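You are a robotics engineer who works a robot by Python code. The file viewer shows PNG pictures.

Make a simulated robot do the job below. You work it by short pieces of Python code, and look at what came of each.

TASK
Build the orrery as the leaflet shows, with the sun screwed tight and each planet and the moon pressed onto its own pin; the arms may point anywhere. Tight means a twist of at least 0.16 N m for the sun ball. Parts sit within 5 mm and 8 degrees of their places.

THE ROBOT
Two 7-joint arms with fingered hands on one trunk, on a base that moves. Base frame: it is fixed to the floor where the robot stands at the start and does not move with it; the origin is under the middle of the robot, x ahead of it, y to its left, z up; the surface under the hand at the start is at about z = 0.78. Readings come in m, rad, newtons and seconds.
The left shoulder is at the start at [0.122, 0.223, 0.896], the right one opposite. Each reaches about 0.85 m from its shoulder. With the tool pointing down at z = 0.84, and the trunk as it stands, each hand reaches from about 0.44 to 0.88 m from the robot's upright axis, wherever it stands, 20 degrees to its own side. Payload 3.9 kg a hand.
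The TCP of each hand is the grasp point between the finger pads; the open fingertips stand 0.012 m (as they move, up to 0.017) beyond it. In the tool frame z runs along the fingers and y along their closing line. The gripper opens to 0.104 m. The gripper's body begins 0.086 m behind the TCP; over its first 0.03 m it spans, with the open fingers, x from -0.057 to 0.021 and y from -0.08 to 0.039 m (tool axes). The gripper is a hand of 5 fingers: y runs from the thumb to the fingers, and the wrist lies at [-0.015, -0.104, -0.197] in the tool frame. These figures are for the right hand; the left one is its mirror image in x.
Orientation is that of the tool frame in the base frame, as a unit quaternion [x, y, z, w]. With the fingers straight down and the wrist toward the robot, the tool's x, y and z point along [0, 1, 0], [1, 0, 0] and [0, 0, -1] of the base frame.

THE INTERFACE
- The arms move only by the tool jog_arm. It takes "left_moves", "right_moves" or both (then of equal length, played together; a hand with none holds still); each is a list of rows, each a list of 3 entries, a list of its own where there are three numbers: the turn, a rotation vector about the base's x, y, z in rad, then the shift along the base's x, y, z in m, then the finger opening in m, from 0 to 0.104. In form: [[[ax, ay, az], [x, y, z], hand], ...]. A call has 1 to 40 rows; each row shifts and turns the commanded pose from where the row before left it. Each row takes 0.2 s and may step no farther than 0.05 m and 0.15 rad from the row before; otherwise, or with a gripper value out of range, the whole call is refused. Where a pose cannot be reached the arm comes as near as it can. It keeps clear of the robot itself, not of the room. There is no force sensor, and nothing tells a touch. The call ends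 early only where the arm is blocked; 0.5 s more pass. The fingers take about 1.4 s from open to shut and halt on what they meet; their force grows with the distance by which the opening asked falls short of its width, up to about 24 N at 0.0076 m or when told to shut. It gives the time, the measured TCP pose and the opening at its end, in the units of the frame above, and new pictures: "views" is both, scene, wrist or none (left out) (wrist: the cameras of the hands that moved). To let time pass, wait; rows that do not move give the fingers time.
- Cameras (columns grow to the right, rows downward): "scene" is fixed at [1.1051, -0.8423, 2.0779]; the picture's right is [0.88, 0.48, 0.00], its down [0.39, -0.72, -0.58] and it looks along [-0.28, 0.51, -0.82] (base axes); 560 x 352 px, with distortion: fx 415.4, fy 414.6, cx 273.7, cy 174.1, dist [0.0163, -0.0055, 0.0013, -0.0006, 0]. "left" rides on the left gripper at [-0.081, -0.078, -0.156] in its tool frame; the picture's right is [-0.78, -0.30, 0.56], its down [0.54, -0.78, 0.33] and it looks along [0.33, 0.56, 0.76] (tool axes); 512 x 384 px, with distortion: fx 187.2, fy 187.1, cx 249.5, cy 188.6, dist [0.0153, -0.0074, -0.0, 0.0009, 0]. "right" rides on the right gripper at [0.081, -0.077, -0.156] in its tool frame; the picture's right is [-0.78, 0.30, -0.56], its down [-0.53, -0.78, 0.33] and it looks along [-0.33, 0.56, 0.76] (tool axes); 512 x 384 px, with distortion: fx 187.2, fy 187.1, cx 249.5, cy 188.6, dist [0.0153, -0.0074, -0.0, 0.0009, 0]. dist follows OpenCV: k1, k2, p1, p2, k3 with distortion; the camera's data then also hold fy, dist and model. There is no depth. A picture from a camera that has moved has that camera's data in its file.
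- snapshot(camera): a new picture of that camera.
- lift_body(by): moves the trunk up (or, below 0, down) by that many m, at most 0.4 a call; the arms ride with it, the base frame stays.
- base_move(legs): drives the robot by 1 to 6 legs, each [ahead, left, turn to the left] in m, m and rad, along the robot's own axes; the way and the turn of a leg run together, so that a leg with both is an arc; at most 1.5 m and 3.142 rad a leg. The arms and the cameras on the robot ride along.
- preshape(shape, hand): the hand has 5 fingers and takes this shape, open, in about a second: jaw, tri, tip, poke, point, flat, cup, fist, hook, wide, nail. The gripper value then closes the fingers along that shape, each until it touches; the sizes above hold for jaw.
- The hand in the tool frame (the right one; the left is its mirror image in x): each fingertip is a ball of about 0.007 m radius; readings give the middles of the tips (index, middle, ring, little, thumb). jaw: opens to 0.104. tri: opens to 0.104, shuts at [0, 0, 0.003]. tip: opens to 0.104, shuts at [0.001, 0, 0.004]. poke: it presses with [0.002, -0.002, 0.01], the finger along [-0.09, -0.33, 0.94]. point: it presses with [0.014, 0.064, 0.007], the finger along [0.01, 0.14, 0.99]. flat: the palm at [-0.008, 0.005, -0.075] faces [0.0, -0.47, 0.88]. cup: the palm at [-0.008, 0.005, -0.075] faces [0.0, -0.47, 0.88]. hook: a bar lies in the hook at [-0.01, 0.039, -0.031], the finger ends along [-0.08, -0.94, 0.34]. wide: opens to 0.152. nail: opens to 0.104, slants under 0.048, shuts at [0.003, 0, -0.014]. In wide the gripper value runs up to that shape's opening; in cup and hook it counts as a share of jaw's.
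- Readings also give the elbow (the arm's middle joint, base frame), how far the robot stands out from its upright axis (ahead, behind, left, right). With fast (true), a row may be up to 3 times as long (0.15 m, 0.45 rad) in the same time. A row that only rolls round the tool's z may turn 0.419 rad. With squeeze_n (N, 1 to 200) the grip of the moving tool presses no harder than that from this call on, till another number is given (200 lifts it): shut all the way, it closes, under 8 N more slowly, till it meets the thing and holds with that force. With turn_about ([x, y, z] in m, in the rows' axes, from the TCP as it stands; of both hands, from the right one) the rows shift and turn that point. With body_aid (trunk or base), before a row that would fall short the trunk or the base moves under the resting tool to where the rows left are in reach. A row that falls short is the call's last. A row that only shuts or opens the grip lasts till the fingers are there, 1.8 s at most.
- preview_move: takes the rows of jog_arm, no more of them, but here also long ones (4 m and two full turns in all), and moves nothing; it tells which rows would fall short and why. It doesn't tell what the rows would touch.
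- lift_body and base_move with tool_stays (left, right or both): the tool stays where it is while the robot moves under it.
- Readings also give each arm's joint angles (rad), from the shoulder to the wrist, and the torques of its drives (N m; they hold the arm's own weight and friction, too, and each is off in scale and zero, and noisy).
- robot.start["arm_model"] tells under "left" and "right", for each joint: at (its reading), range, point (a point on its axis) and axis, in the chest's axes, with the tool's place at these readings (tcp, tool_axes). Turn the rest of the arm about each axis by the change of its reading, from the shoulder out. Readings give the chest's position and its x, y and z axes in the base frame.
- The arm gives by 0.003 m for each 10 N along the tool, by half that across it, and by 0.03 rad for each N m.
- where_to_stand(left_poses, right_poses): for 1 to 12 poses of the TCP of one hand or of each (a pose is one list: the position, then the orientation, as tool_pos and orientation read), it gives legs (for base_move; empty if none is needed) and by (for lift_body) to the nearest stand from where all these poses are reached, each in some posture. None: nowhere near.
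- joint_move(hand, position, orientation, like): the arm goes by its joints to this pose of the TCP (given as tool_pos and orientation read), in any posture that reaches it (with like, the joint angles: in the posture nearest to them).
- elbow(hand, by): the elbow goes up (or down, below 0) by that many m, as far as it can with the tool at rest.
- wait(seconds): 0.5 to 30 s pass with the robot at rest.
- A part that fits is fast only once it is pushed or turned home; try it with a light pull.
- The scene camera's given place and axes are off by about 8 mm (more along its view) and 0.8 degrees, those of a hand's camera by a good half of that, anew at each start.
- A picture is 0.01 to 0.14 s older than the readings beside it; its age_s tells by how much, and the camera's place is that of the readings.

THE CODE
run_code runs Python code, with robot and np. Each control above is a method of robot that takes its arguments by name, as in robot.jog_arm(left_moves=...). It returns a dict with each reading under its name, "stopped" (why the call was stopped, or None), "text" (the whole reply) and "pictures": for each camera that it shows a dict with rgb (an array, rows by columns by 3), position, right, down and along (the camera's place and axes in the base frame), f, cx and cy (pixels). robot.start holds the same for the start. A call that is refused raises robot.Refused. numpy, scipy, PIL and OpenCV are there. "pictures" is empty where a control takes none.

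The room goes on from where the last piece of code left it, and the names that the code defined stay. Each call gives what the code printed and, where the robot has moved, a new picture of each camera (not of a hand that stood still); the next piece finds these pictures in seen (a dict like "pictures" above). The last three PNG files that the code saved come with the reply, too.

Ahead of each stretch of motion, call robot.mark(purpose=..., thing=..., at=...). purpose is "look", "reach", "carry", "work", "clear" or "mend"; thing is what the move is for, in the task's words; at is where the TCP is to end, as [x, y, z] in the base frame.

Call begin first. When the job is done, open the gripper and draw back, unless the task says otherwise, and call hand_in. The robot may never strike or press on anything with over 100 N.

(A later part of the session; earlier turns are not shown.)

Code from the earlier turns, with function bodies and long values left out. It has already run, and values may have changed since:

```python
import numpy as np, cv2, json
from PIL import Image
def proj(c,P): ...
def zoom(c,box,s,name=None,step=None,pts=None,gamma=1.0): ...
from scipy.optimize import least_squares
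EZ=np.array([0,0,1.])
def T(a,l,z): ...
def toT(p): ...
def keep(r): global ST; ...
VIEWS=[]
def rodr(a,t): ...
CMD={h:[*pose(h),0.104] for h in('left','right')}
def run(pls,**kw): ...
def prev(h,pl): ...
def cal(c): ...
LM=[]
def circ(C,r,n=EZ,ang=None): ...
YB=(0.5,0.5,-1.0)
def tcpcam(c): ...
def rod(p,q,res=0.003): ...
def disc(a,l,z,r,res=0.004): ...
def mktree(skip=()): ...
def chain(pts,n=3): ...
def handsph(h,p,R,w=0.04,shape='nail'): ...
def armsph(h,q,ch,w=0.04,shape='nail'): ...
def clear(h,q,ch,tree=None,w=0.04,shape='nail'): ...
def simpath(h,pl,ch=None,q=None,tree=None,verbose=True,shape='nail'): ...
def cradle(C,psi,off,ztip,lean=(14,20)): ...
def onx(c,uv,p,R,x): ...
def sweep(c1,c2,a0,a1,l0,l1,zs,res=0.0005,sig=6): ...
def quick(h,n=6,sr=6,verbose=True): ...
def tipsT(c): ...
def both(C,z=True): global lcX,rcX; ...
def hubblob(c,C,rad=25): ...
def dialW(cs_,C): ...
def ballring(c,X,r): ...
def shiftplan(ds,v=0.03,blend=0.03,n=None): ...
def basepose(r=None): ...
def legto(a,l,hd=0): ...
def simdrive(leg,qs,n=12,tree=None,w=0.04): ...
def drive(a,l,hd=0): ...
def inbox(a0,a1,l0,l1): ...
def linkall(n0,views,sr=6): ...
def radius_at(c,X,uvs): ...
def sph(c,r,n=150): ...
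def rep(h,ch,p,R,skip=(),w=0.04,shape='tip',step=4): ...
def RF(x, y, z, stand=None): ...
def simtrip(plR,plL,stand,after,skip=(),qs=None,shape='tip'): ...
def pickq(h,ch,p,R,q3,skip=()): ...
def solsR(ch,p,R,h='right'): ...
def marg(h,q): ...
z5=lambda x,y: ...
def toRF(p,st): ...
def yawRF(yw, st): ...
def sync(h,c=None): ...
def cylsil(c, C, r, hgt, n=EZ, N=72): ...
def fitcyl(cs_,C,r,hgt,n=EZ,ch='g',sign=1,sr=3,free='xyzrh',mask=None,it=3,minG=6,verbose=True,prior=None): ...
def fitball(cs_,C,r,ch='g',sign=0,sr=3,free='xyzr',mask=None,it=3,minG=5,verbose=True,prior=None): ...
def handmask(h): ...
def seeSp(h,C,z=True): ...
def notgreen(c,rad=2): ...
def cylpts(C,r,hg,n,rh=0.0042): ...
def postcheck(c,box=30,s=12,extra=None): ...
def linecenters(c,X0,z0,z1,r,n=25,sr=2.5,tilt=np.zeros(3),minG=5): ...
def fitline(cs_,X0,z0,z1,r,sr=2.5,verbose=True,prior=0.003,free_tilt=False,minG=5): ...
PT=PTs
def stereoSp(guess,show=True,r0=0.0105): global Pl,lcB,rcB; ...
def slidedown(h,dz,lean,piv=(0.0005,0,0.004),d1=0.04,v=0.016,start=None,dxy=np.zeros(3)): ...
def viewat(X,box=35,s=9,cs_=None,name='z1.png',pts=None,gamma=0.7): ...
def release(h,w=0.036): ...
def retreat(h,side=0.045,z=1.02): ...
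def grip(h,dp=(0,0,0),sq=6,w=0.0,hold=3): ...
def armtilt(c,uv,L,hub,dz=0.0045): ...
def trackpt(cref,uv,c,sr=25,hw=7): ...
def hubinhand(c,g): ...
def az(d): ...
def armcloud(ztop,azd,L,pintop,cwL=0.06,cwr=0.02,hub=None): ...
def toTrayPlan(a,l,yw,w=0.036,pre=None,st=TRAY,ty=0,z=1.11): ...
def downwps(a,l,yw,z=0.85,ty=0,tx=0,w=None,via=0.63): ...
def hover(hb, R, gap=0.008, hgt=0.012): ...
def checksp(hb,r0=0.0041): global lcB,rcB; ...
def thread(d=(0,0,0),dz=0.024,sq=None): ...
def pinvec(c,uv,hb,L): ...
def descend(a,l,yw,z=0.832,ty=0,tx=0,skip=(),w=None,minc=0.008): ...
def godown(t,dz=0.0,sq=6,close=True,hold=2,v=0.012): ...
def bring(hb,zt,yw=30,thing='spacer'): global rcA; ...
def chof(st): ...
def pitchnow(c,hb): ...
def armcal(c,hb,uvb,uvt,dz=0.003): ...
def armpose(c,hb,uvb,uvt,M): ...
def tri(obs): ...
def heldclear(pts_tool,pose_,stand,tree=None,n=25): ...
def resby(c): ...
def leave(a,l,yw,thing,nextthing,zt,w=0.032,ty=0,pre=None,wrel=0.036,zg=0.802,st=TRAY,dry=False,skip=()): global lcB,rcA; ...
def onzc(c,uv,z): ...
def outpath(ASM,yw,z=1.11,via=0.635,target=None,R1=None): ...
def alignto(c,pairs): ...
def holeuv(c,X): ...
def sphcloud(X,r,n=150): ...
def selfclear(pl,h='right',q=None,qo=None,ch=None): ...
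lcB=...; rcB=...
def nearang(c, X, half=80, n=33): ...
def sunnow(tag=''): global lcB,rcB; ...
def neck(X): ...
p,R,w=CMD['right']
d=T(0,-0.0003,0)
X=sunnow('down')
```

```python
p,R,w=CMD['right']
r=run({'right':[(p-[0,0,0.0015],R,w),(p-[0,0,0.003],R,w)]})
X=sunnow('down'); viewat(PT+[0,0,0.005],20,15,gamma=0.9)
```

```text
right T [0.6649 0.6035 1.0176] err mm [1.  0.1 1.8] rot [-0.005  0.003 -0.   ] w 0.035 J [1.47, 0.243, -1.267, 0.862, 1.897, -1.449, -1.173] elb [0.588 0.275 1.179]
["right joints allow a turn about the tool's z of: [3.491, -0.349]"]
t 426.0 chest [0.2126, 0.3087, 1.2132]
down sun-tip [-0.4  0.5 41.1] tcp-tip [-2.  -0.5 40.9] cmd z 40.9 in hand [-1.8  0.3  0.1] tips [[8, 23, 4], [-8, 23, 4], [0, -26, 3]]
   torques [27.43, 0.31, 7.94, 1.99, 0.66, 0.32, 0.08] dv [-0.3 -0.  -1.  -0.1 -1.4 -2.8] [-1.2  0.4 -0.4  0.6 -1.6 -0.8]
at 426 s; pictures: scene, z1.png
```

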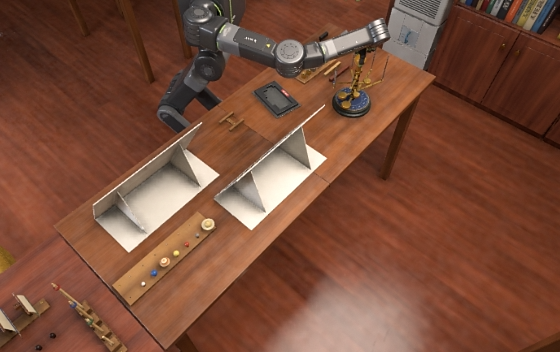

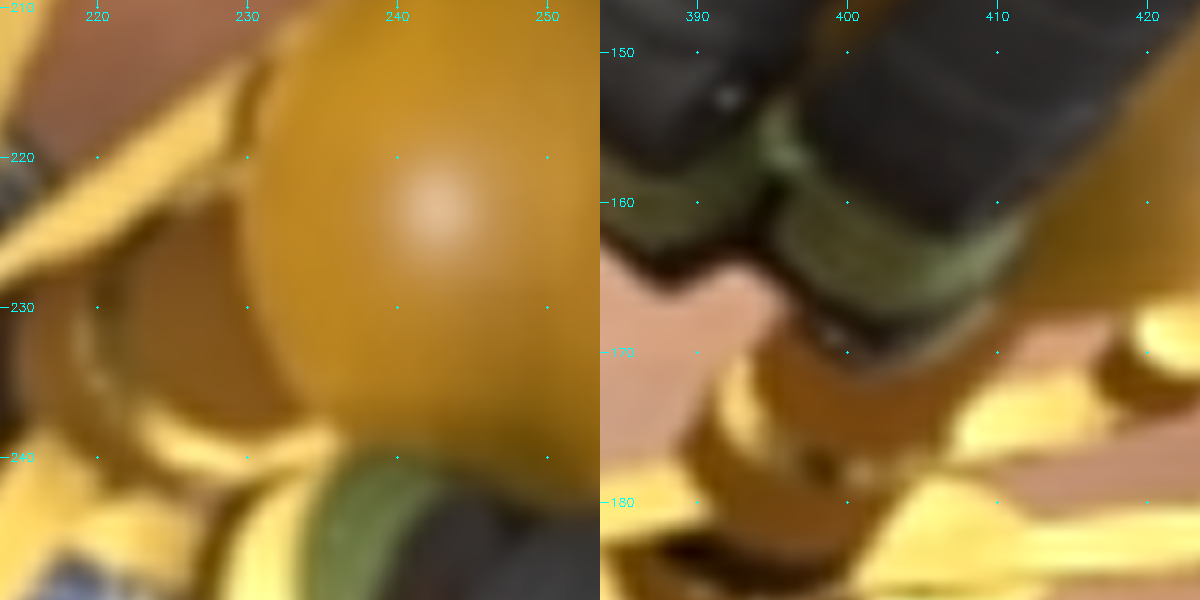

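```python
p,R,w=CMD['right']
r=run({'right':[(p-[0,0,0.0015],R,w),(p-[0,0,0.003],R,w)]})
X=sunnow('down'); viewat(PT+[0,0,0.005],20,15,gamma=0.9)
```

```text
right T [0.664  0.6052 1.0161] err mm [0.1 1.9 3.3] rot [-0.002  0.001 -0.005] w 0.0348 J [1.468, 0.243, -1.265, 0.86, 1.895, -1.447, -1.176] elb [0.587 0.273 1.178]
["right joints allow a turn about the tool's z of: [3.491, -0.349]"]
t 426.6 chest [0.2121, 0.3071, 1.2134]
down sun-tip [-1.   0.1 40.3] tcp-tip [-2.1 -1.4 40.2] cmd z 37.9 in hand [-2.1  0.1  0.1] tips [[8, 22, 4], [-8, 23, 4], [0, -26, 3]]
   torques [23.38, -0.28, 6.5, 1.26, 0.32, 0.2, -0.05] dv [-0.9  0.4 -0.6  1.3  2.  -5.1] [-0.1  0.1  0.7  0.7 -1.1 -3.3]
at 427 s; pictures: scene, z1.png
```

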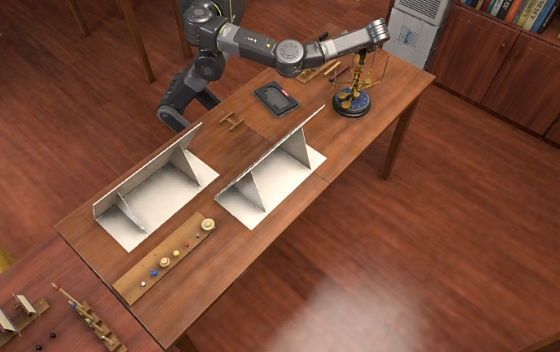

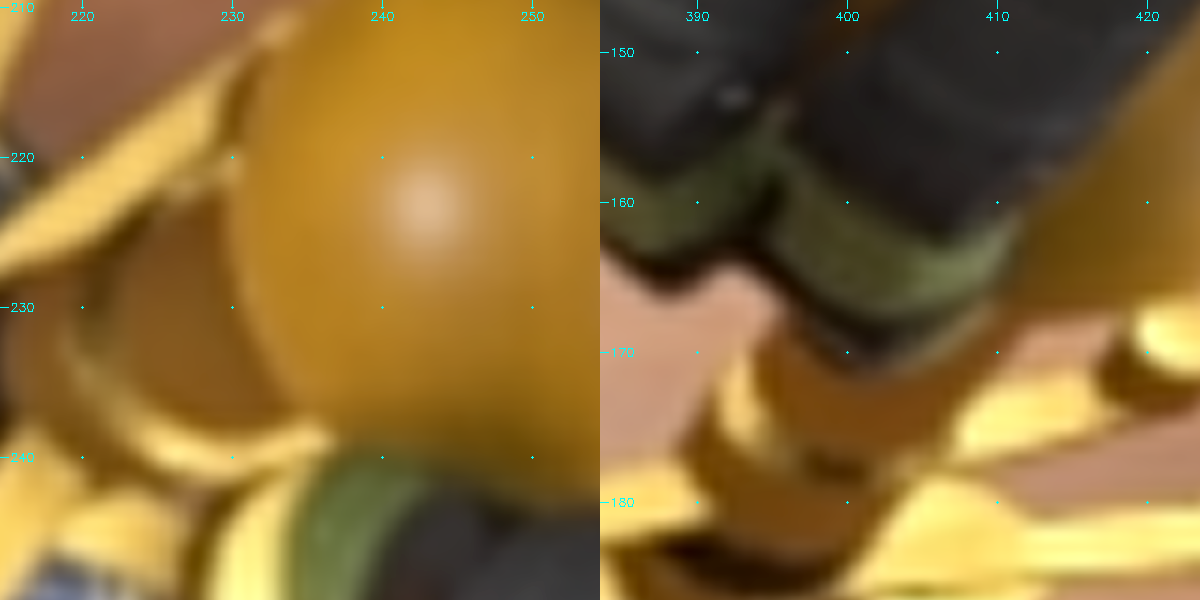

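```python
def turnplan(deg,dz=0.0,start=None,piv=None,step=17,w=None,dxy=np.zeros(3)):
    p,R,w0=start or CMD['right']; piv=np.array([-0.0018,0,0]) if piv is None else piv; c0=p+R@piv
    n=max(2,int(np.ceil(abs(deg)/step))+1); sp=np.ones(n); sp[[0,-1]]=0.5; s=np.cumsum(sp)/sp.sum(); out=[]
    for x in s:
        Rn=rodr(EZ,np.radians(deg*x))@R; out.append((c0+dxy*x+[0,0,dz*x]-Rn@piv,Rn,w0 if w is None else w))
    return out
def baseshift(c):
    # motion of the dial against the type tray, from the left camera
    Ld=[L for L in LM if L['on'] and L['pl']=='dial2' and c['id'] in L['obs']]; Lt=[L for L in LM if L['on'] and L['pl']=='type' and c['id'] in L['obs'] and c0_['id'] in L['obs']]
    Ld=[L for L in Ld if c0_['id'] in L['obs']]
    dt=np.median([L['obs'][c['id']]-L['obs'][c0_['id']] for L in Lt],0)
    A=np.array([onzc(c0_,L['obs'][c0_['id']],0.812)[:2] for L in Ld])-PT[:2]; B=np.array([onzc(c0_,L['obs'][c['id']]-dt,0.812)[:2] for L in Ld])-PT[:2]
    if len(A)<4: print('dial lost',len(A)); return
    f=lambda x:((A@np.array([[np.cos(x[2]),np.sin(x[2])],[-np.sin(x[2]),np.cos(x[2])]])+x[:2])-B).ravel()
    o=least_squares(f,np.zeros(3),loss='cauchy',f_scale=0.0003,x_scale=[0.001,0.001,0.01]); print('dial shift mm',np.round(1000*toT(np.r_[o.x[:2],0])[:2],1),'turn deg %.1f'%np.degrees(o.x[2]),'n',len(A))
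c0_=lcB
pl=turnplan(-85,dz=0.0005,step=15)
r=run({'right':pl})
X=sunnow('turned'); baseshift(lcB); viewat(PT+[0,0,0.015],35,9,gamma=0.9)
```

```text
right T [0.6657 0.6046 1.0158] err mm [ 1.8 -1.2  2.5] rot [ 0.    0.   -0.01] w 0.0348 J [1.573, 0.431, -1.541, 1.564, 1.038, -1.185, 0.96] elb [0.6   0.216 1.206]
["right joints allow a turn about the tool's z of: [1.92, -1.745]"]
t 428.5 chest [0.2115, 0.309, 1.2111]
turned sun-tip [-2.5 -0.1 42.2] tcp-tip [-1.8  1.5 39.7] cmd z 38.4 in hand [-1.5  0.   0.1] tips [[9, 23, 3], [-9, 24, 3], [0, -26, 3]]
   torques [22.84, 0.07, 9.24, -0.24, -0.28, 0.27, 0.05] dv [ 0.4 -0.1  1.   0.3  1.2 -0.5] [-0.2  1.  -0.1  0.5 -0.1 -0.3]
dial shift mm [ 0. -0.] turn deg -0.1 n 19
at 428 s; pictures: scene, right, z1.png
```

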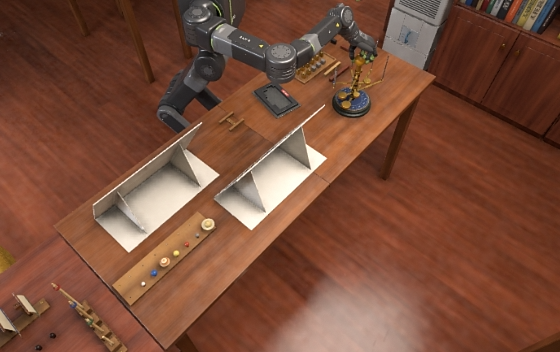

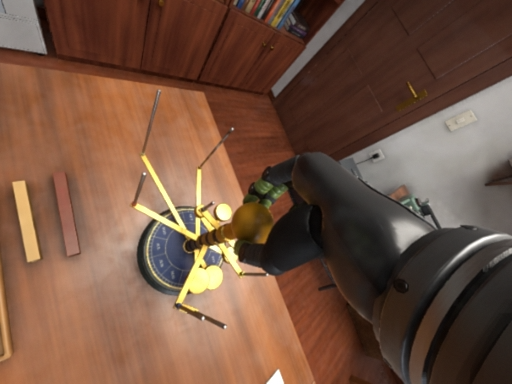

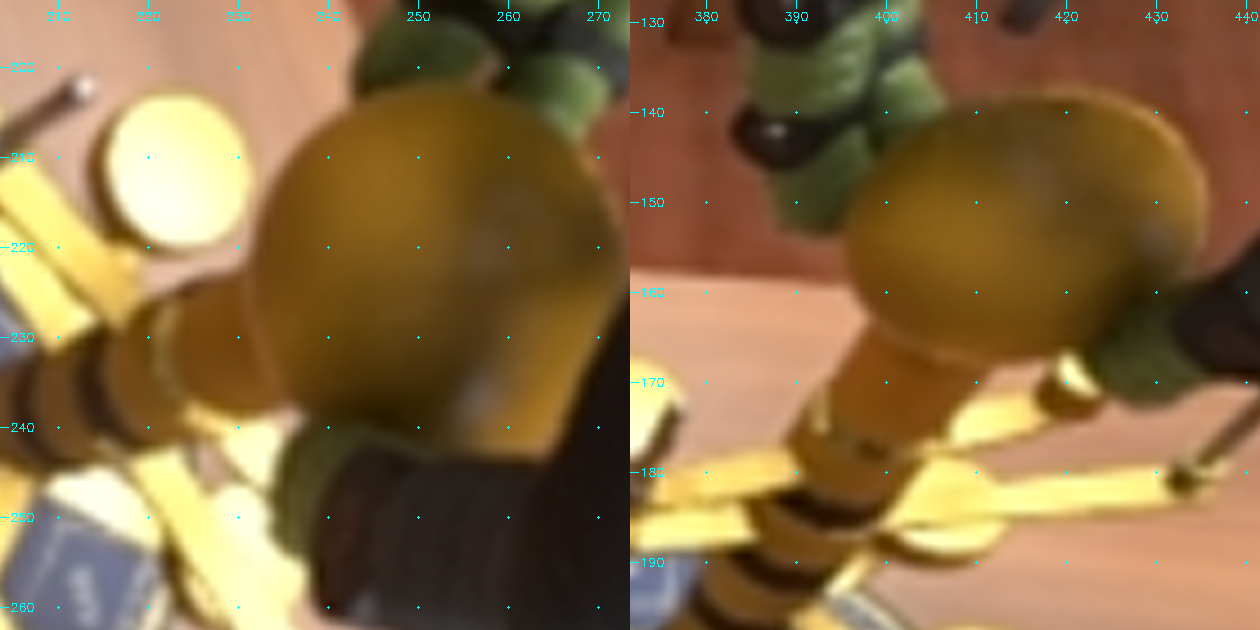

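```python
def sunz(c):
    X,_=fitball([c],PT+[0,0,0.039],0.0217,ch=YB,sr=3,free='z',verbose=False); X2,_=fitball([c],X,0.0217,ch=YB,sr=2,free='z',verbose=False); return round(1000*(X2-PT)[2],2)
print('before',sunz(c0_),'now',sunz(lcB),sunz(rcB))
pl=turnplan(-90,dz=-0.0003,step=17); prev('right',pl)
r=run({'right':pl})
X=sunnow('turned'); baseshift(lcB); print(sunz(lcB),sunz(rcB)); viewat(PT+[0,0,0.015],35,9,gamma=0.9)
```

```text
before 40.58 now 40.95 38.75
every row is in reach
right T [0.6673 0.6048 1.0147] err mm [ 0.7 -1.   1.7] rot [-0.006 -0.002 -0.007] w 0.0346 J [1.609, -0.072, -1.628, 0.918, 1.11, -1.951, 2.194] elb [0.54  0.368 1.222]
["right joints allow a turn about the tool's z of: [0.349, -3.316]"]
t 430.2 chest [0.2106, 0.3098, 1.2141]
turned sun-tip [-0.4  0.5 40.6] tcp-tip [ 1.2  2.4 39.4] cmd z 38.1 in hand [-3.9  1.4  0.1] tips [[9, 23, 3], [-9, 23, 4], [0, -26, 3]]
   torques [24.57, -0.13, 6.55, -0.24, -0.41, 0.03, 0.13] dv [-0.1 -0.6 -1.6  3.4 -2.  -8.7] [-0.2  1.   0.1 -0.2 -0.  -0.2]
dial shift mm [ 0.3 -0. ] turn deg 0.0 n 18
39.9 39.74
at 430 s; pictures: scene, right, z1.png
```

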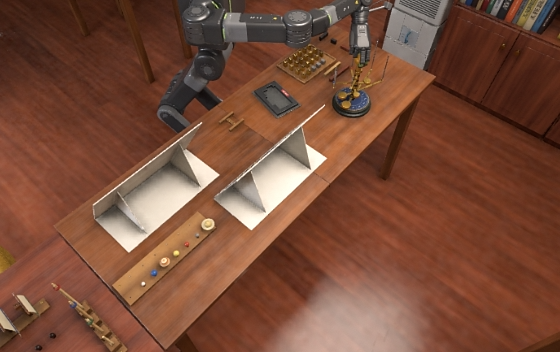

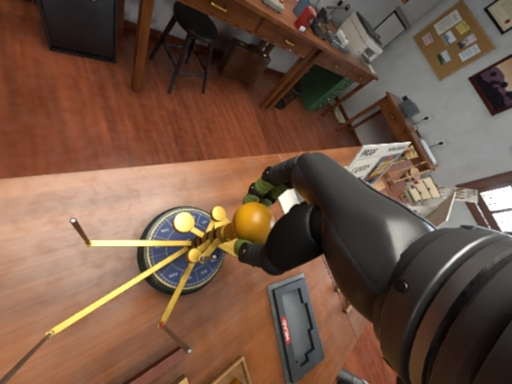

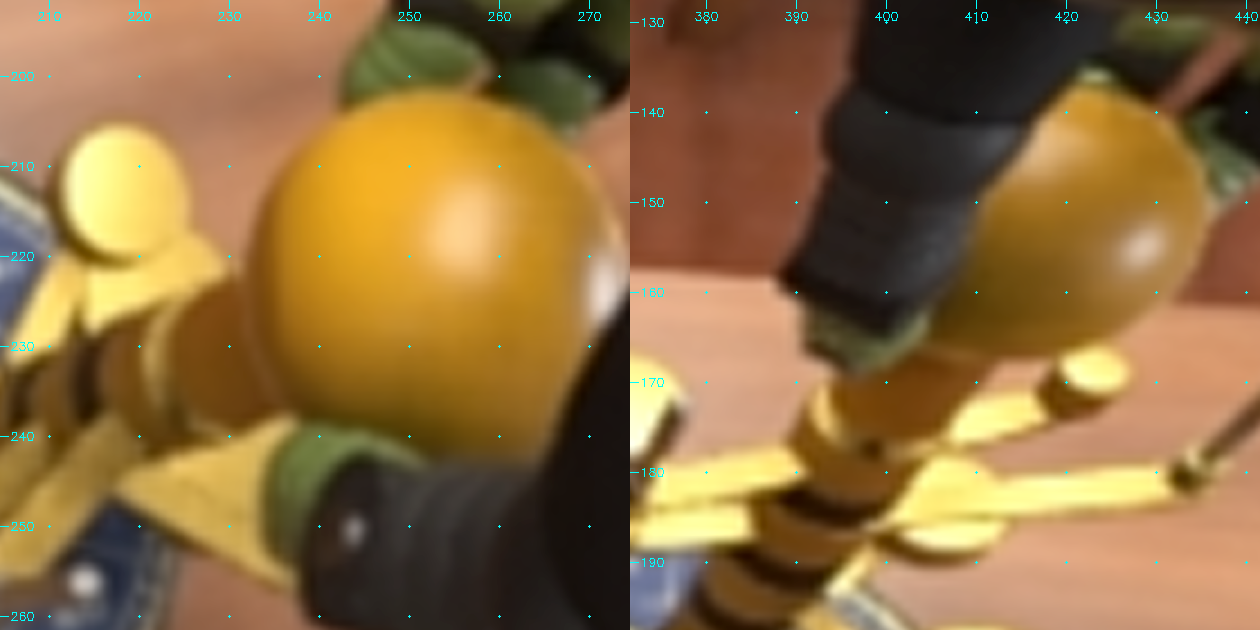

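```python
AX=PT+T(0,0.001,0); PIV=np.array([-0.001,0,0]); ZS=[]
def curyaw(h='right'): y=toT(CMD[h][1][:,1]); return np.degrees(np.arctan2(y[1],y[0]))
def back(zs,yw=130,wo=0.058):
    p,R,w=CMD['right']; c0=p+R@PIV; tgt=np.r_[AX[:2],PT[2]+zs+0.0005]; d=tgt-c0
    pl=[(p,R,wo)]+turnplan(yw-curyaw(),dz=d[2],dxy=np.r_[d[:2],0],piv=PIV,step=21,w=wo,start=(p,R,wo))
    r=run({'right':pl},squeeze_n=200); assert not r['stopped']
    global rcB,lcB
    rcB=quick('right',verbose=False); lcB=quick('left',verbose=False); p,R=tcpcam(rcB)
    X,_=fitball([rcB,lcB],PT+[0,0,zs],0.0217,ch=YB,sr=3,free='xyz',verbose=False)
    print('OPEN sun-tip',np.round(1000*toT(X-PT),1),'z',sunz(lcB),sunz(rcB),'in hand',np.round(1000*(X-p)@R,1)); baseshift(lcB); ZS.append((X-PT)[2]); return X
def stroke(deg=-175,dz=-0.0012,sq=10):
    p,R,w=CMD['right']
    pl=[(p,R,0.0)]*3+turnplan(deg,dz=dz,piv=PIV,step=19,w=0.0)
    r=run({'right':pl},squeeze_n=sq); assert not r['stopped']
    X=sunnow('turned'); baseshift(lcB); print('z',sunz(lcB),sunz(rcB)); return X
X=back(0.0398)
viewat(PT+[0,0,0.015],35,9,gamma=0.9,name='z2.png')
X=stroke()
viewat(PT+[0,0,0.015],35,9,gamma=0.9)
```

```text
right T [0.6667 0.6036 1.0159] err mm [1.6 0.1 0.7] rot [-0.001  0.006 -0.005] w 0.0568 J [1.496, 0.244, -1.335, 0.848, 1.96, -1.421, -1.19] elb [0.586 0.276 1.187]
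["right joints allow a turn about the tool's z of: [3.491, -0.349]"]
t 434.6 chest [0.2109, 0.3086, 1.2132]
OPEN sun-tip [-1.3  0.8 41.3] z 39.77 40.54 in hand [-0.9  1.4 -1. ]
dial shift mm [0.2 0. ] turn deg 0.0 n 22
right T [0.6676 0.6049 1.013 ] err mm [ 1. -0. -1.] rot [-0.005 -0.004 -0.003] w 0.0329 J [1.627, -0.077, -1.674, 0.911, 1.155, -1.923, 2.199] elb [0.536 0.371 1.226]
["right joints allow a turn about the tool's z of: [0.349, -3.316]"]
t 438.8 chest [0.2095, 0.3086, 1.214]
turned sun-tip [-0.3  2.2 41.3] tcp-tip [ 0.8  3.1 37.2] cmd z 39.1 in hand [-4.6  3.2  0.1] tips [[9, 23, 3], [-12, 22, 4], [-2, -26, 3]]
   torques [28.33, 0.2, 6.79, -1.63, -1.33, 0.83, 0.35] dv [ 0.2 -0.6 -0.8  7.3 -1.6 -4.8] [ 0.6  0.   0.7 -0.2  0.1 -1.5]
dial shift mm [0.1 0. ] turn deg -0.0 n 13
z 38.4 39.14
at 439 s; pictures: scene, z2.png, z1.png
```

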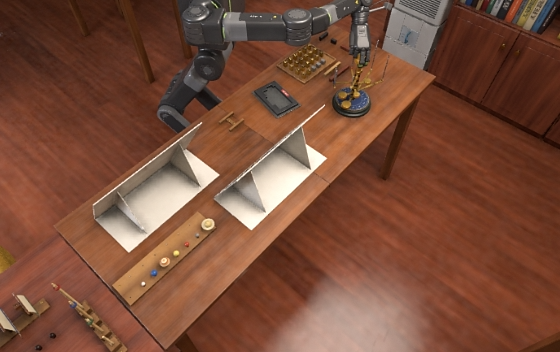

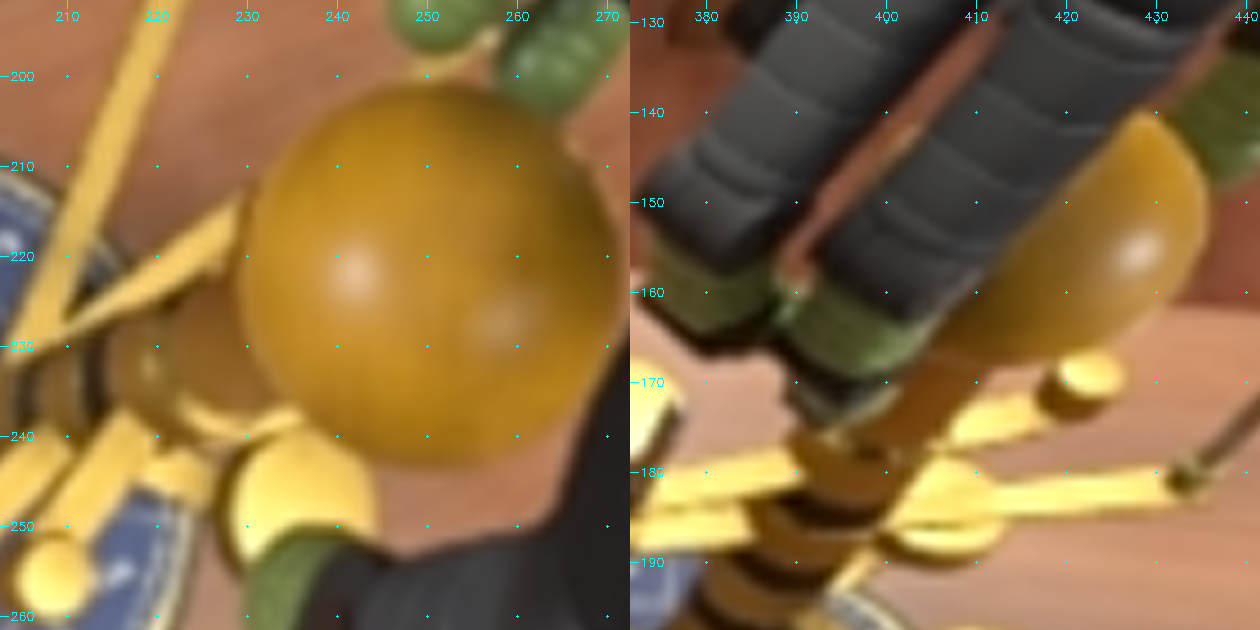

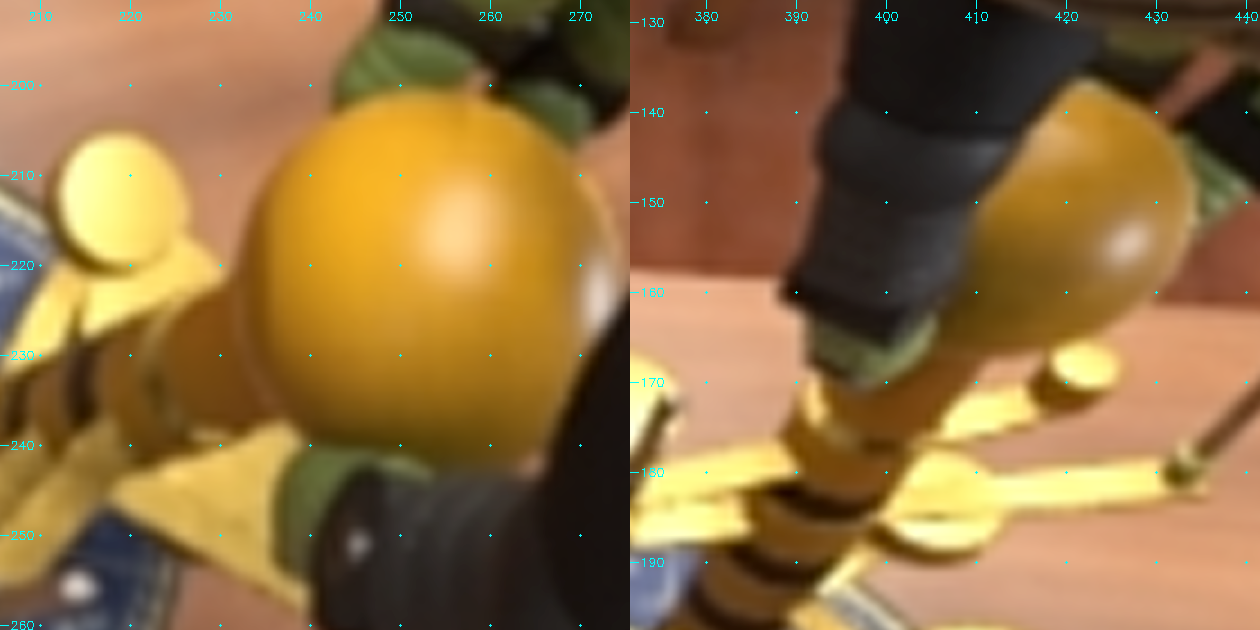

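```python
AX=PT+T(-0.0005,0.0016,0)
def stroke(deg=-175,dz=-0.0012,sq=10,dxy=T(-0.0003,-0.0026,0)):
    p,R,w=CMD['right']
    pl=[(p,R,0.0)]*3+turnplan(deg,dz=dz,piv=PIV,step=19,w=0.0,dxy=dxy*abs(deg)/175)
    r=run({'right':pl},squeeze_n=sq); assert not r['stopped']
    X=sunnow('turned'); baseshift(lcB); print('z',sunz(lcB),sunz(rcB)); return X
X=back(0.0398,wo=0.06)
viewat(PT+[0,0,0.015],35,9,gamma=0.9,name='z2.png')
X=stroke()
viewat(PT+[0,0,0.015],35,9,gamma=0.9)
```

```text
right T [0.6653 0.6056 1.0145] err mm [ 0.7  1.5 -0.7] rot [ 0.001  0.004 -0.007] w 0.0591 J [1.518, 0.253, -1.388, 0.857, 2.011, -1.396, -1.192] elb [0.587 0.273 1.194]
["right joints allow a turn about the tool's z of: [3.491, -0.349]"]
t 442.8 chest [0.2132, 0.3077, 1.211]
OPEN sun-tip [-0.1 -0.2 39.1] z 39.34 38.51 in hand [-1.5 -1.   0.4]
dial shift mm [-0.  0.] turn deg -0.0 n 22
right T [0.6663 0.6034 1.0128] err mm [ 0.5  0.5 -1.2] rot [-0.001 -0.011 -0.001] w 0.0319 J [1.702, -0.068, -1.775, 0.949, 1.281, -1.883, 2.236] elb [0.54  0.363 1.236]
["right joints allow a turn about the tool's z of: [0.349, -3.316]"]
t 447.4 chest [0.2115, 0.3096, 1.2066]
turned sun-tip [-0.8  0.6 40.5] tcp-tip [ 0.9  0.7 38.2] cmd z 39.1 in hand [-3.9  1.8  0.1] tips [[8, 22, 2], [-9, 21, 4], [-1, -27, 4]]
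   torques [26.44, 0.79, 6.41, -2.79, -1.03, 0.28, 0.16] dv [ 0.1 -0.3 -0.6  0.   0.4  0.1] [-1.3  0.2 -0.8  1.4 -0.7 -1.5]
dial shift mm [-0.1  0.1] turn deg -0.1 n 16
z 39.29 38.86
at 447 s; pictures: scene, z2.png, z1.png
```

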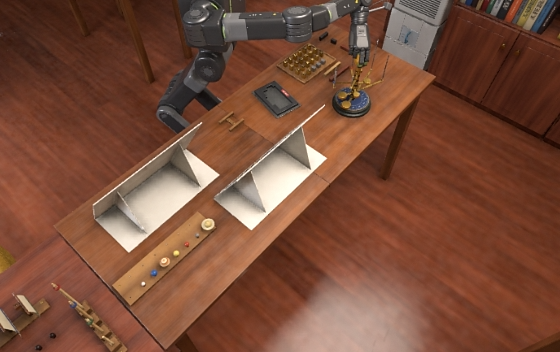

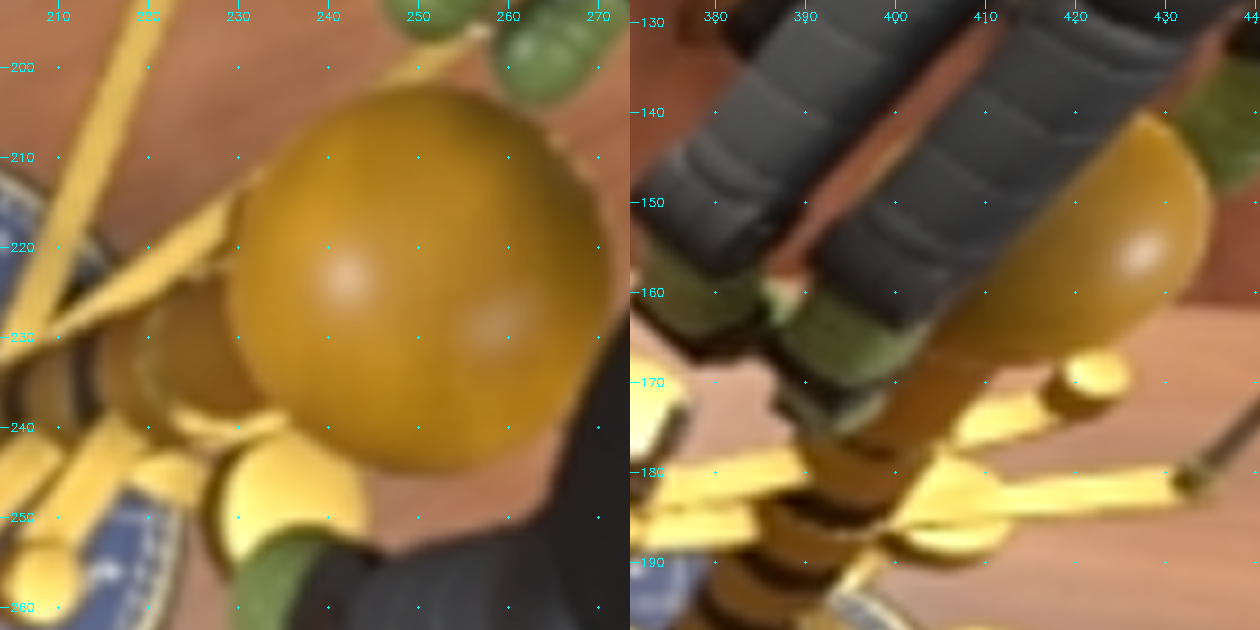

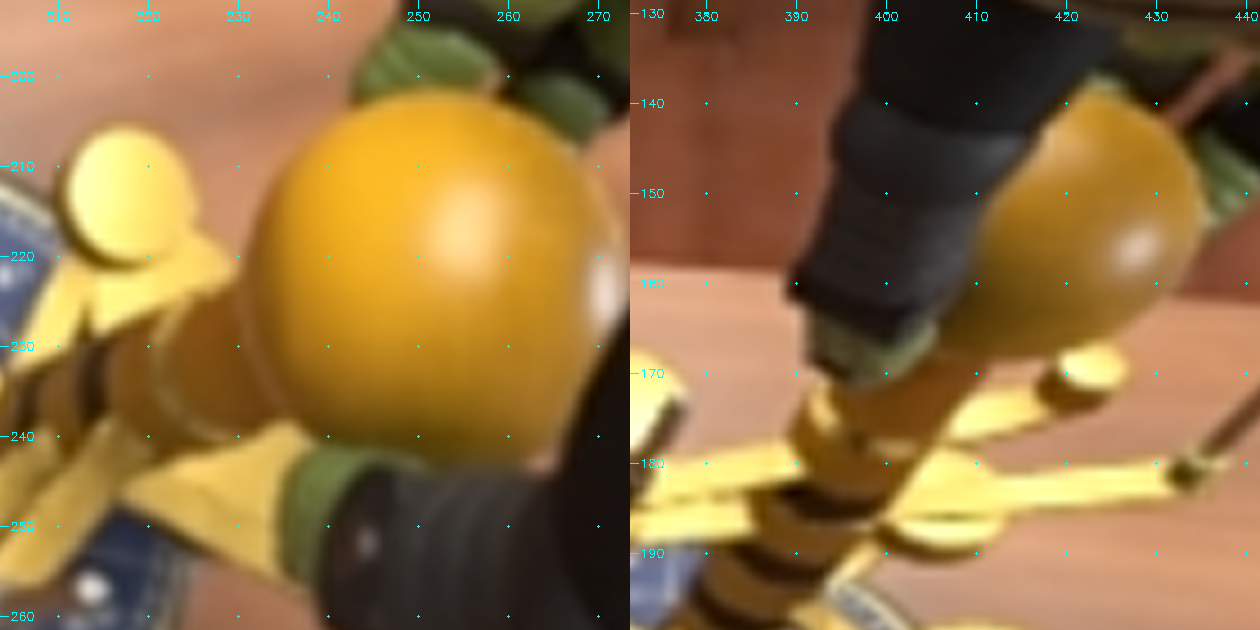

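```python
robot.mark(purpose='work',thing='sun',at=[float(x) for x in CMD['right'][0]])
X=back(0.0385,wo=0.06)
print(ZS)
```

```text
right T [0.6655 0.6064 1.014 ] err mm [0.9 2.3 0.1] rot [-0.     0.002 -0.008] w 0.0603 J [1.515, 0.253, -1.37, 0.859, 1.995, -1.403, -1.187] elb [0.588 0.271 1.189]
["right joints allow a turn about the tool's z of: [3.491, -0.349]"]
t 451.3 chest [0.213, 0.3077, 1.2071]
OPEN sun-tip [-0.4  0.2 39.4] z 39.1 39.33 in hand [-0.8 -0.5 -0.7]
dial shift mm [-0.   0.1] turn deg 0.0 n 22
[np.float64(0.041291204553671634), np.float64(0.03906327159074474), np.float64(0.039426672061835144)]
at 451 s; pictures: scene, right
```

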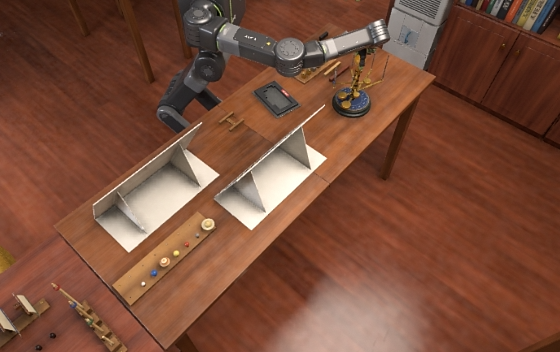

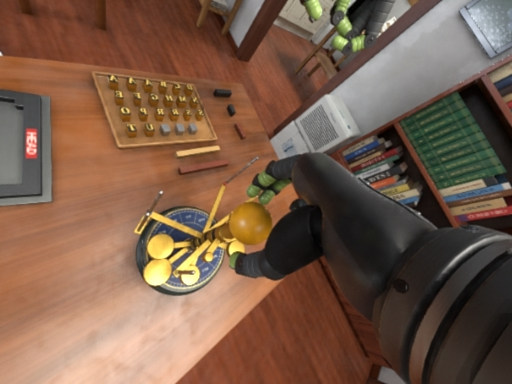

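```python
for i,c in enumerate(VIEWS[-16:]):
    print(c['id'],c.get('tag'),c.get('cam',c.get('h')),np.round(toT(c['tp']),4) if 'tp' in c else None,c.get('w'))
print(list(lcB.keys()))
```

```text
238  right [0.664  0.6052 1.0161] 0.0348
239  left [0.4827 0.7749 1.098 ] 0.03
240  right [0.6657 0.6046 1.0158] 0.0348
241  left [0.4832 0.775  1.0977] 0.03
242  right [0.6673 0.6048 1.0147] 0.0346
243  left [0.4833 0.7752 1.0974] 0.03
244  right [0.6667 0.6036 1.0159] 0.0568
245  left [0.4833 0.7751 1.0977] 0.03
246  right [0.6676 0.6049 1.013 ] 0.0329
247  left [0.4828 0.7748 1.098 ] 0.03
248  right [0.6653 0.6056 1.0145] 0.0591
249  left [0.4832 0.7745 1.0979] 0.03
250  right [0.6663 0.6034 1.0128] 0.0319
251  left [0.4829 0.775  1.098 ] 0.03
252  right [0.6655 0.6064 1.014 ] 0.0603
253  left [0.4833 0.7745 1.098 ] 0.03
['position', 'right', 'down', 'along', 'f', 'cx', 'cy', 'fy', 'dist', 'model', 'age_s', 'rgb', 'rgbf', 'cam', 'tp', 'tR', 'tips', 'shape', 'w', 'tag', 'id', 'g', 'dv']
at 451 s; pictures: none, as the robot has not moved
```

```python
ims=[]
for i in (241,245,249,253):
    c=VIEWS[i]; uv=np.round(proj(cal(c),PT+[0,0,0.015])); ims.append(zoom(c,(uv[0]-16,uv[1]-28,uv[0]+16,uv[1]+28),12,None,None,gamma=0.8,pts=proj(cal(c),np.array([PT,PT-[0,0,0.0137]]))))
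Image.fromarray(np.hstack(ims)).save('z1.png')
ims=[]
for i in (246,248,250,252):
    c=VIEWS[i]; uv=np.round(proj(cal(c),PT+[0,0,0.035])); ims.append(zoom(c,(uv[0]-50,uv[1]-50,uv[0]+50,uv[1]+60),4,None,None,gamma=0.8))
Image.fromarray(np.hstack(ims)).save('z2.png')
for i in range(238,254): print(i,VIEWS[i]['cam'],sunz(VIEWS[i]))
```

```text
238 right 40.41
239 left 40.58
240 right 38.75
241 left 40.95
242 right 39.74
243 left 39.9
244 right 40.54
245 left 39.77
246 right 39.14
247 left 38.4
248 right 38.51
249 left 39.34
250 right 38.86
251 left 39.29
252 right 39.33
253 left 39.1
at 451 s; pictures: z1.png, z2.png
```

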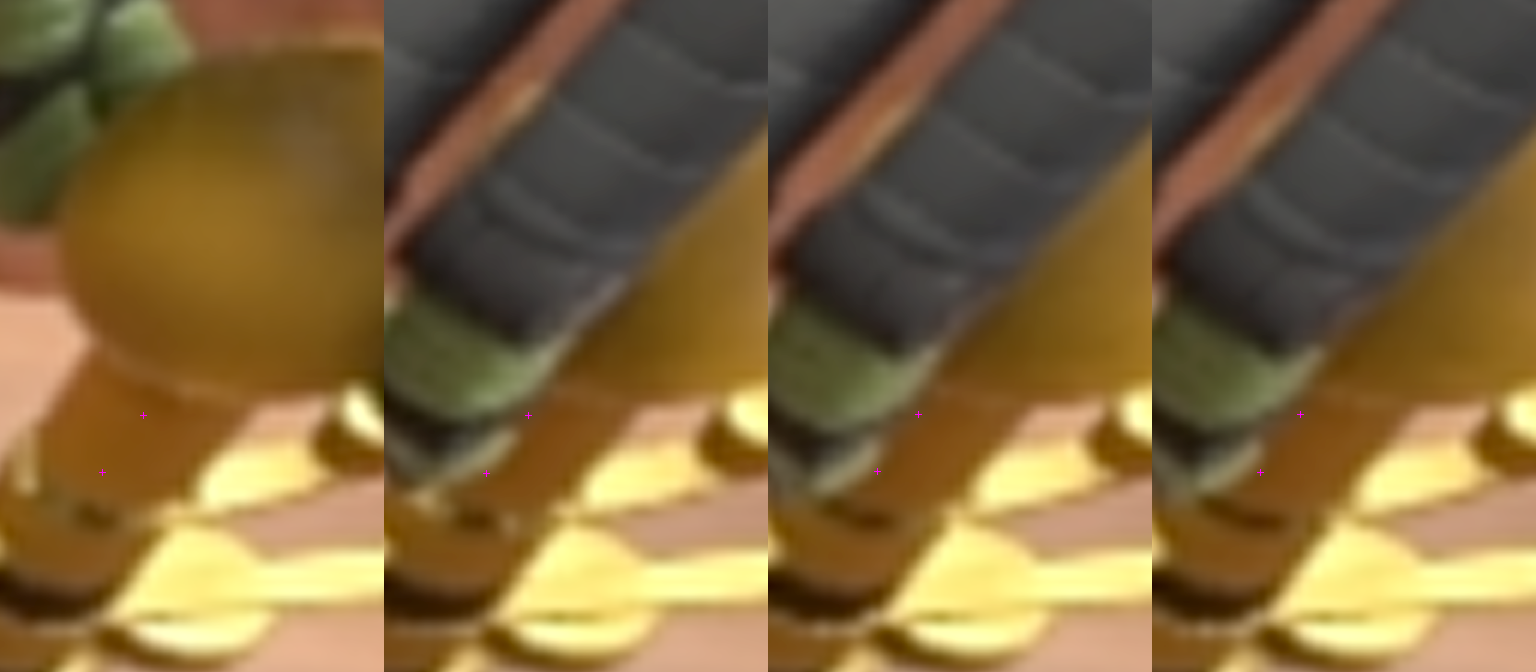

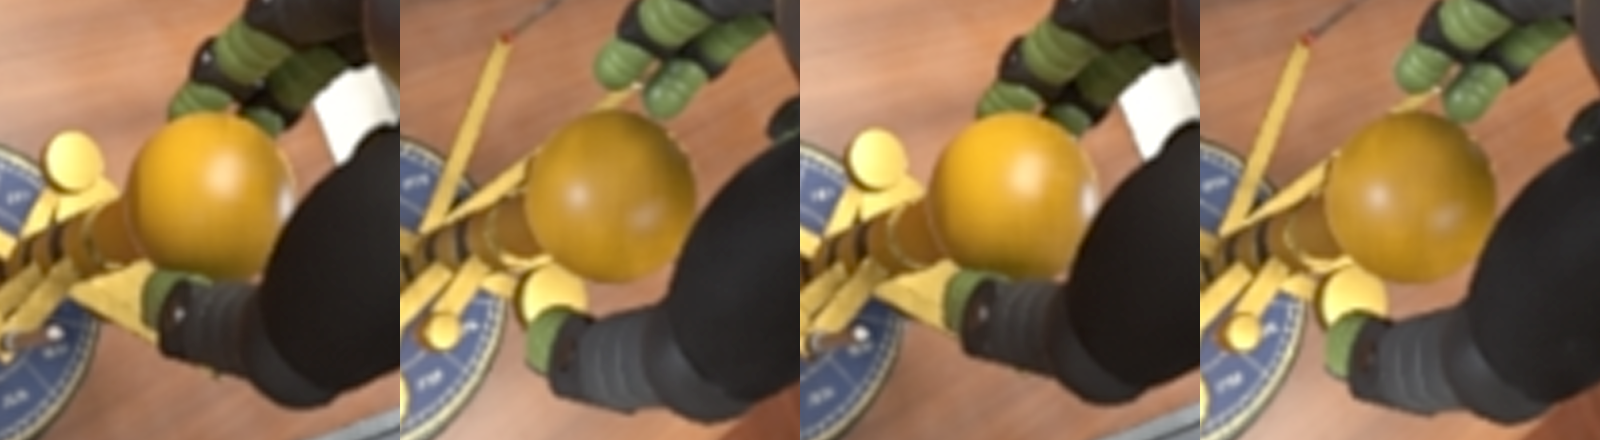

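```python
def ecc(ca,cb,mask,ch='g'):
    ga=ca['rgbf'].mean(2).astype(np.float32); gb=cb['rgbf'].mean(2).astype(np.float32)
    ys,xs=np.nonzero(mask)
    from scipy.ndimage import map_coordinates,gaussian_filter
    A=[gaussian_filter(ca['rgbf'][...,k],0.6) for k in range(3)]; B=[gaussian_filter(cb['rgbf'][...,k],0.6) for k in range(3)]
    f=lambda x:np.concatenate([map_coordinates(B[k],[ys+x[1],xs+x[0]],order=3)*x[2]+x[3]-A[k][ys,xs] for k in range(3)])
    o=least_squares(f,[0,0,1,0],loss='cauchy',f_scale=3,diff_step=None,x_scale=[1,1,0.1,5]); return o.x,np.median(np.abs(o.fun))
c=VIEWS[253]; cc=cal(c)
print(proj(cc,PT),proj(cc,PT+[0,0,0.001])-proj(cc,PT),proj(cc,PT+[0,0,0.039]))
uv=np.round(proj(cc,PT+[0,0,0.015]))
ims=[zoom(VIEWS[i],(uv[0]-50,uv[1]-45,uv[0]+50,uv[1]+55),8,None,10,gamma=0.8) for i in (249,253)]
Image.fromarray(np.hstack(ims)).save('z1.png')
```

```text
[401.9049 169.0458] [ 0.2578 -0.3635] [413.1178 153.2254]
at 451 s; pictures: z1.png
```

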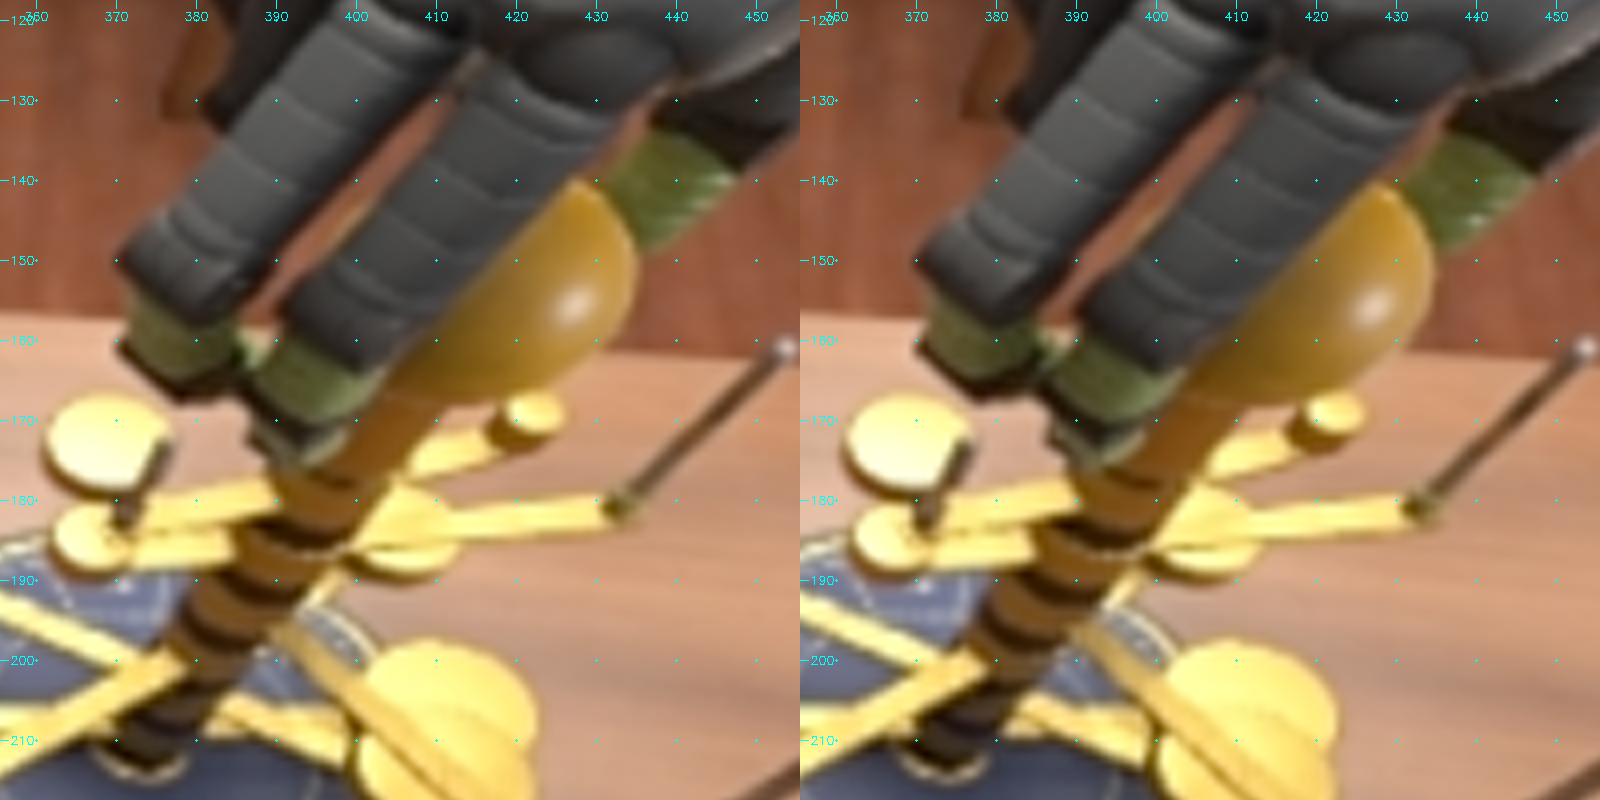

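```python
def bx(x0,y0,x1,y1):
    m=np.zeros((384,512),bool); m[y0:y1,x0:x1]=True; return m
yy,xx=np.mgrid[:384,:512]
mfix=bx(360,178,445,215)&~bx(388,170,406,181)
cb=proj(cal(VIEWS[253]),PT+[0,0,0.0392])
def sunmask():
    v=PT+[0,0,0.0392]-cal(VIEWS[253])['position']; d=np.linalg.norm(v); v/=d
    P=circ(PT+[0,0,0.0392]-v*0.0217**2/d,0.0217,v)[0]; uv=proj(cal(VIEWS[253]),P)
    m=np.zeros((384,512),np.uint8)
    for q in uv:
        if q[0]>424 and 151<q[1]<166: cv2.circle(m,tuple(np.round(q).astype(int)),2,1,-1)
    return m>0
ms=sunmask()|bx(424,152,431,159)
for a,b in ((245,249),(249,253),(245,253)):
    f,_=ecc(VIEWS[a],VIEWS[b],mfix); s,e=ecc(VIEWS[a],VIEWS[b],ms); h,e2=ecc(VIEWS[a],VIEWS[b],bx(423,151,432,160)); d=s[:2]-f[:2]; d2=h[:2]-f[:2]; g=np.array([0.30,-0.43])
    print(a,b,np.round(f[:2],3),np.round(d,3),'dz mm %.2f'%(d@g/(g@g)),'highlight',np.round(d2,3),'%.2f'%(d2@g/(g@g)))
```

```text
245 249 [-0.289 -0.084] [-0.258  0.091] dz mm -0.42 highlight [ 0.289 -0.15 ] 0.55
249 253 [0.017 0.009] [-0.058  0.092] dz mm -0.21 highlight [-0.036  0.268] -0.46
245 253 [-0.22 -0.06] [ 0.211 -0.148] dz mm 0.46 highlight [-0.513  0.278] -1.00
at 451 s; pictures: none, as the robot has not moved
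```

```python
OPENV=[245,249,253]
def sink(i,ref=253):
    f,_=ecc(VIEWS[ref],VIEWS[i],mfix); s,e=ecc(VIEWS[ref],VIEWS[i],ms); h,e2=ecc(VIEWS[ref],VIEWS[i],bx(423,151,432,160)); d=s[:2]-f[:2]; d2=h[:2]-f[:2]; g=np.array([0.30,-0.43])
    print('vs',ref,np.round(f[:2],3),np.round(d,3),'dz mm %.2f'%(d@g/(g@g)),'highlight',np.round(d2,3),'%.2f'%(d2@g/(g@g)))
X=stroke(dz=-0.0006)
print(ST['right_joint torques'])
X=back(0.0386,wo=0.06); OPENV.append(lcB['id']); sink(lcB['id'])
print(ST['right_joint torques'])
```

```text
right T [0.6679 0.6054 1.0121] err mm [ 2.1  2.5 -1.2] rot [-0.    -0.006 -0.001] w 0.0323 J [1.682, -0.068, -1.742, 0.942, 1.244, -1.897, 2.229] elb [0.543 0.368 1.233]
["right joints allow a turn about the tool's z of: [0.524, -3.316]"]
t 455.8 chest [0.2123, 0.3105, 1.2064]
turned sun-tip [-0.3 -0.2 38.3] tcp-tip [ 0.7  2.4 36.7] cmd z 38.4 in hand [-4.   2.5  0.1] tips [[9, 21, 4], [-9, 23, 4], [-1, -25, 3]]
   torques [27.76, 0.85, 7.0, -2.03, -0.91, -0.16, 0.17] dv [ 0.1 -0.7 -1.   3.6 -1.8 -7.5] [ 0.7  0.6 -0.3  0.8 -0.4 -2. ]
dial shift mm [0.2 0.1] turn deg -0.0 n 19
z 38.73 37.86
[27.76, 0.85, 7.0, -2.03, -0.91, -0.16, 0.17]
right T [0.6653 0.6055 1.0138] err mm [ 0.7  1.4 -0.2] rot [ 0.005  0.005 -0.008] w 0.0595 J [1.513, 0.255, -1.36, 0.867, 1.99, -1.405, -1.178] elb [0.59  0.274 1.185]
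["right joints allow a turn about the tool's z of: [3.491, -0.349]"]
t 459.7 chest [0.2123, 0.3081, 1.2083]
OPEN sun-tip [-1.5  0.4 39.5] z 38.3 39.4 in hand [-0.9 -1.5 -0.7]
dial shift mm [-0.   0.1] turn deg -0.0 n 22
vs 253 [-0.03  0.  ] [ 0.03 -0.  ] dz mm 0.03 highlight [-0.383  0.191] -0.72
[26.14, -0.7, 7.25, 1.2, 0.51, 0.28, 0.07]
at 460 s; pictures: scene
```

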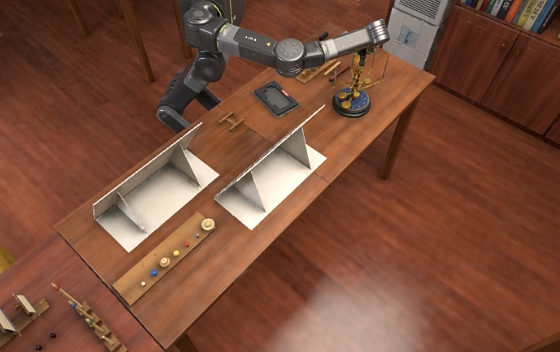

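```python
def neckstrip(ids,name='z1.png'):
    ims=[zoom(VIEWS[i],(384,138,438,190),7,None,None,gamma=0.8) for i in ids]
    im2=[]
    for i in ids:
        c=VIEWS[i-1]; uv=np.round(proj(cal(c),PT+[0,0,-0.005])); im2.append(zoom(c,(uv[0]-27,uv[1]-26,uv[0]+27,uv[1]+26),7,None,None,gamma=0.8))
    Image.fromarray(np.vstack([np.hstack(ims),np.hstack(im2)])).save(name)
neckstrip(OPENV)
def prof(c,z0=-0.022,z1=0.004,rr=0.0097):
    cc=cal(c); d=cc['position']-PT; a0=np.arctan2(d[1],d[0]); zs=np.arange(z0,z1,0.0005); out=[]
    from scipy.ndimage import map_coordinates
    for z in zs:
        P=np.array([PT+[rr*np.cos(a0+t),rr*np.sin(a0+t),z] for t in np.linspace(-0.3,0.6,9)]); uv=proj(cc,P)
        out.append(map_coordinates(c['rgbf'][...,1],[uv[:,1],uv[:,0]],order=3).mean())
    return zs,np.array(out)
for i in [241]+OPENV:
    zs,o=prof(VIEWS[i]); print(i,' '.join('%3d'%v for v in o[8:44]))
print('   ',' '.join('%3d'%round(v*1000) for v in zs[8:44]))
```

```text
241  63  63  63  63  63  63  63  62  61  59  58  57  56  56  56  57  59  60  62  64  65  66  66  66  66  65  65  64  64  64  63  63  63  62  62  62
245  60  60  60  60  60  60  60  60  60  60  60  60  61  61  61  61  61  61  60  60  60  61  61  62  63  64  65  66  66  67  68  68  69  71  72  73
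249  60  60  59  58  57  54  51  48  44  41  39  38  38  40  43  47  51  55  58  61  63  64  65  65  66  67  67  68  69  69  70  70  70  70  70  70
253  59  59  59  58  56  54  51  47  43  39  35  33  33  34  37  42  46  51  56  59  62  63  64  65  65  66  66  66  67  67  67  67  68  68  68  67
257  62  62  62  61  59  56  53  49  46  44  43  44  46  50  54  59  63  67  70  73  75  76  76  76  75  75  75  74  74  73  73  73  73  72  72  71
    -18 -17 -17 -16 -16 -15 -15 -14 -14 -13 -13 -12 -12 -11 -11 -10 -10  -9  -9  -8  -8  -7  -7  -6  -6  -5  -5  -4  -4  -3  -3  -2  -2  -1  -1   0
at 460 s; pictures: z1.png
```

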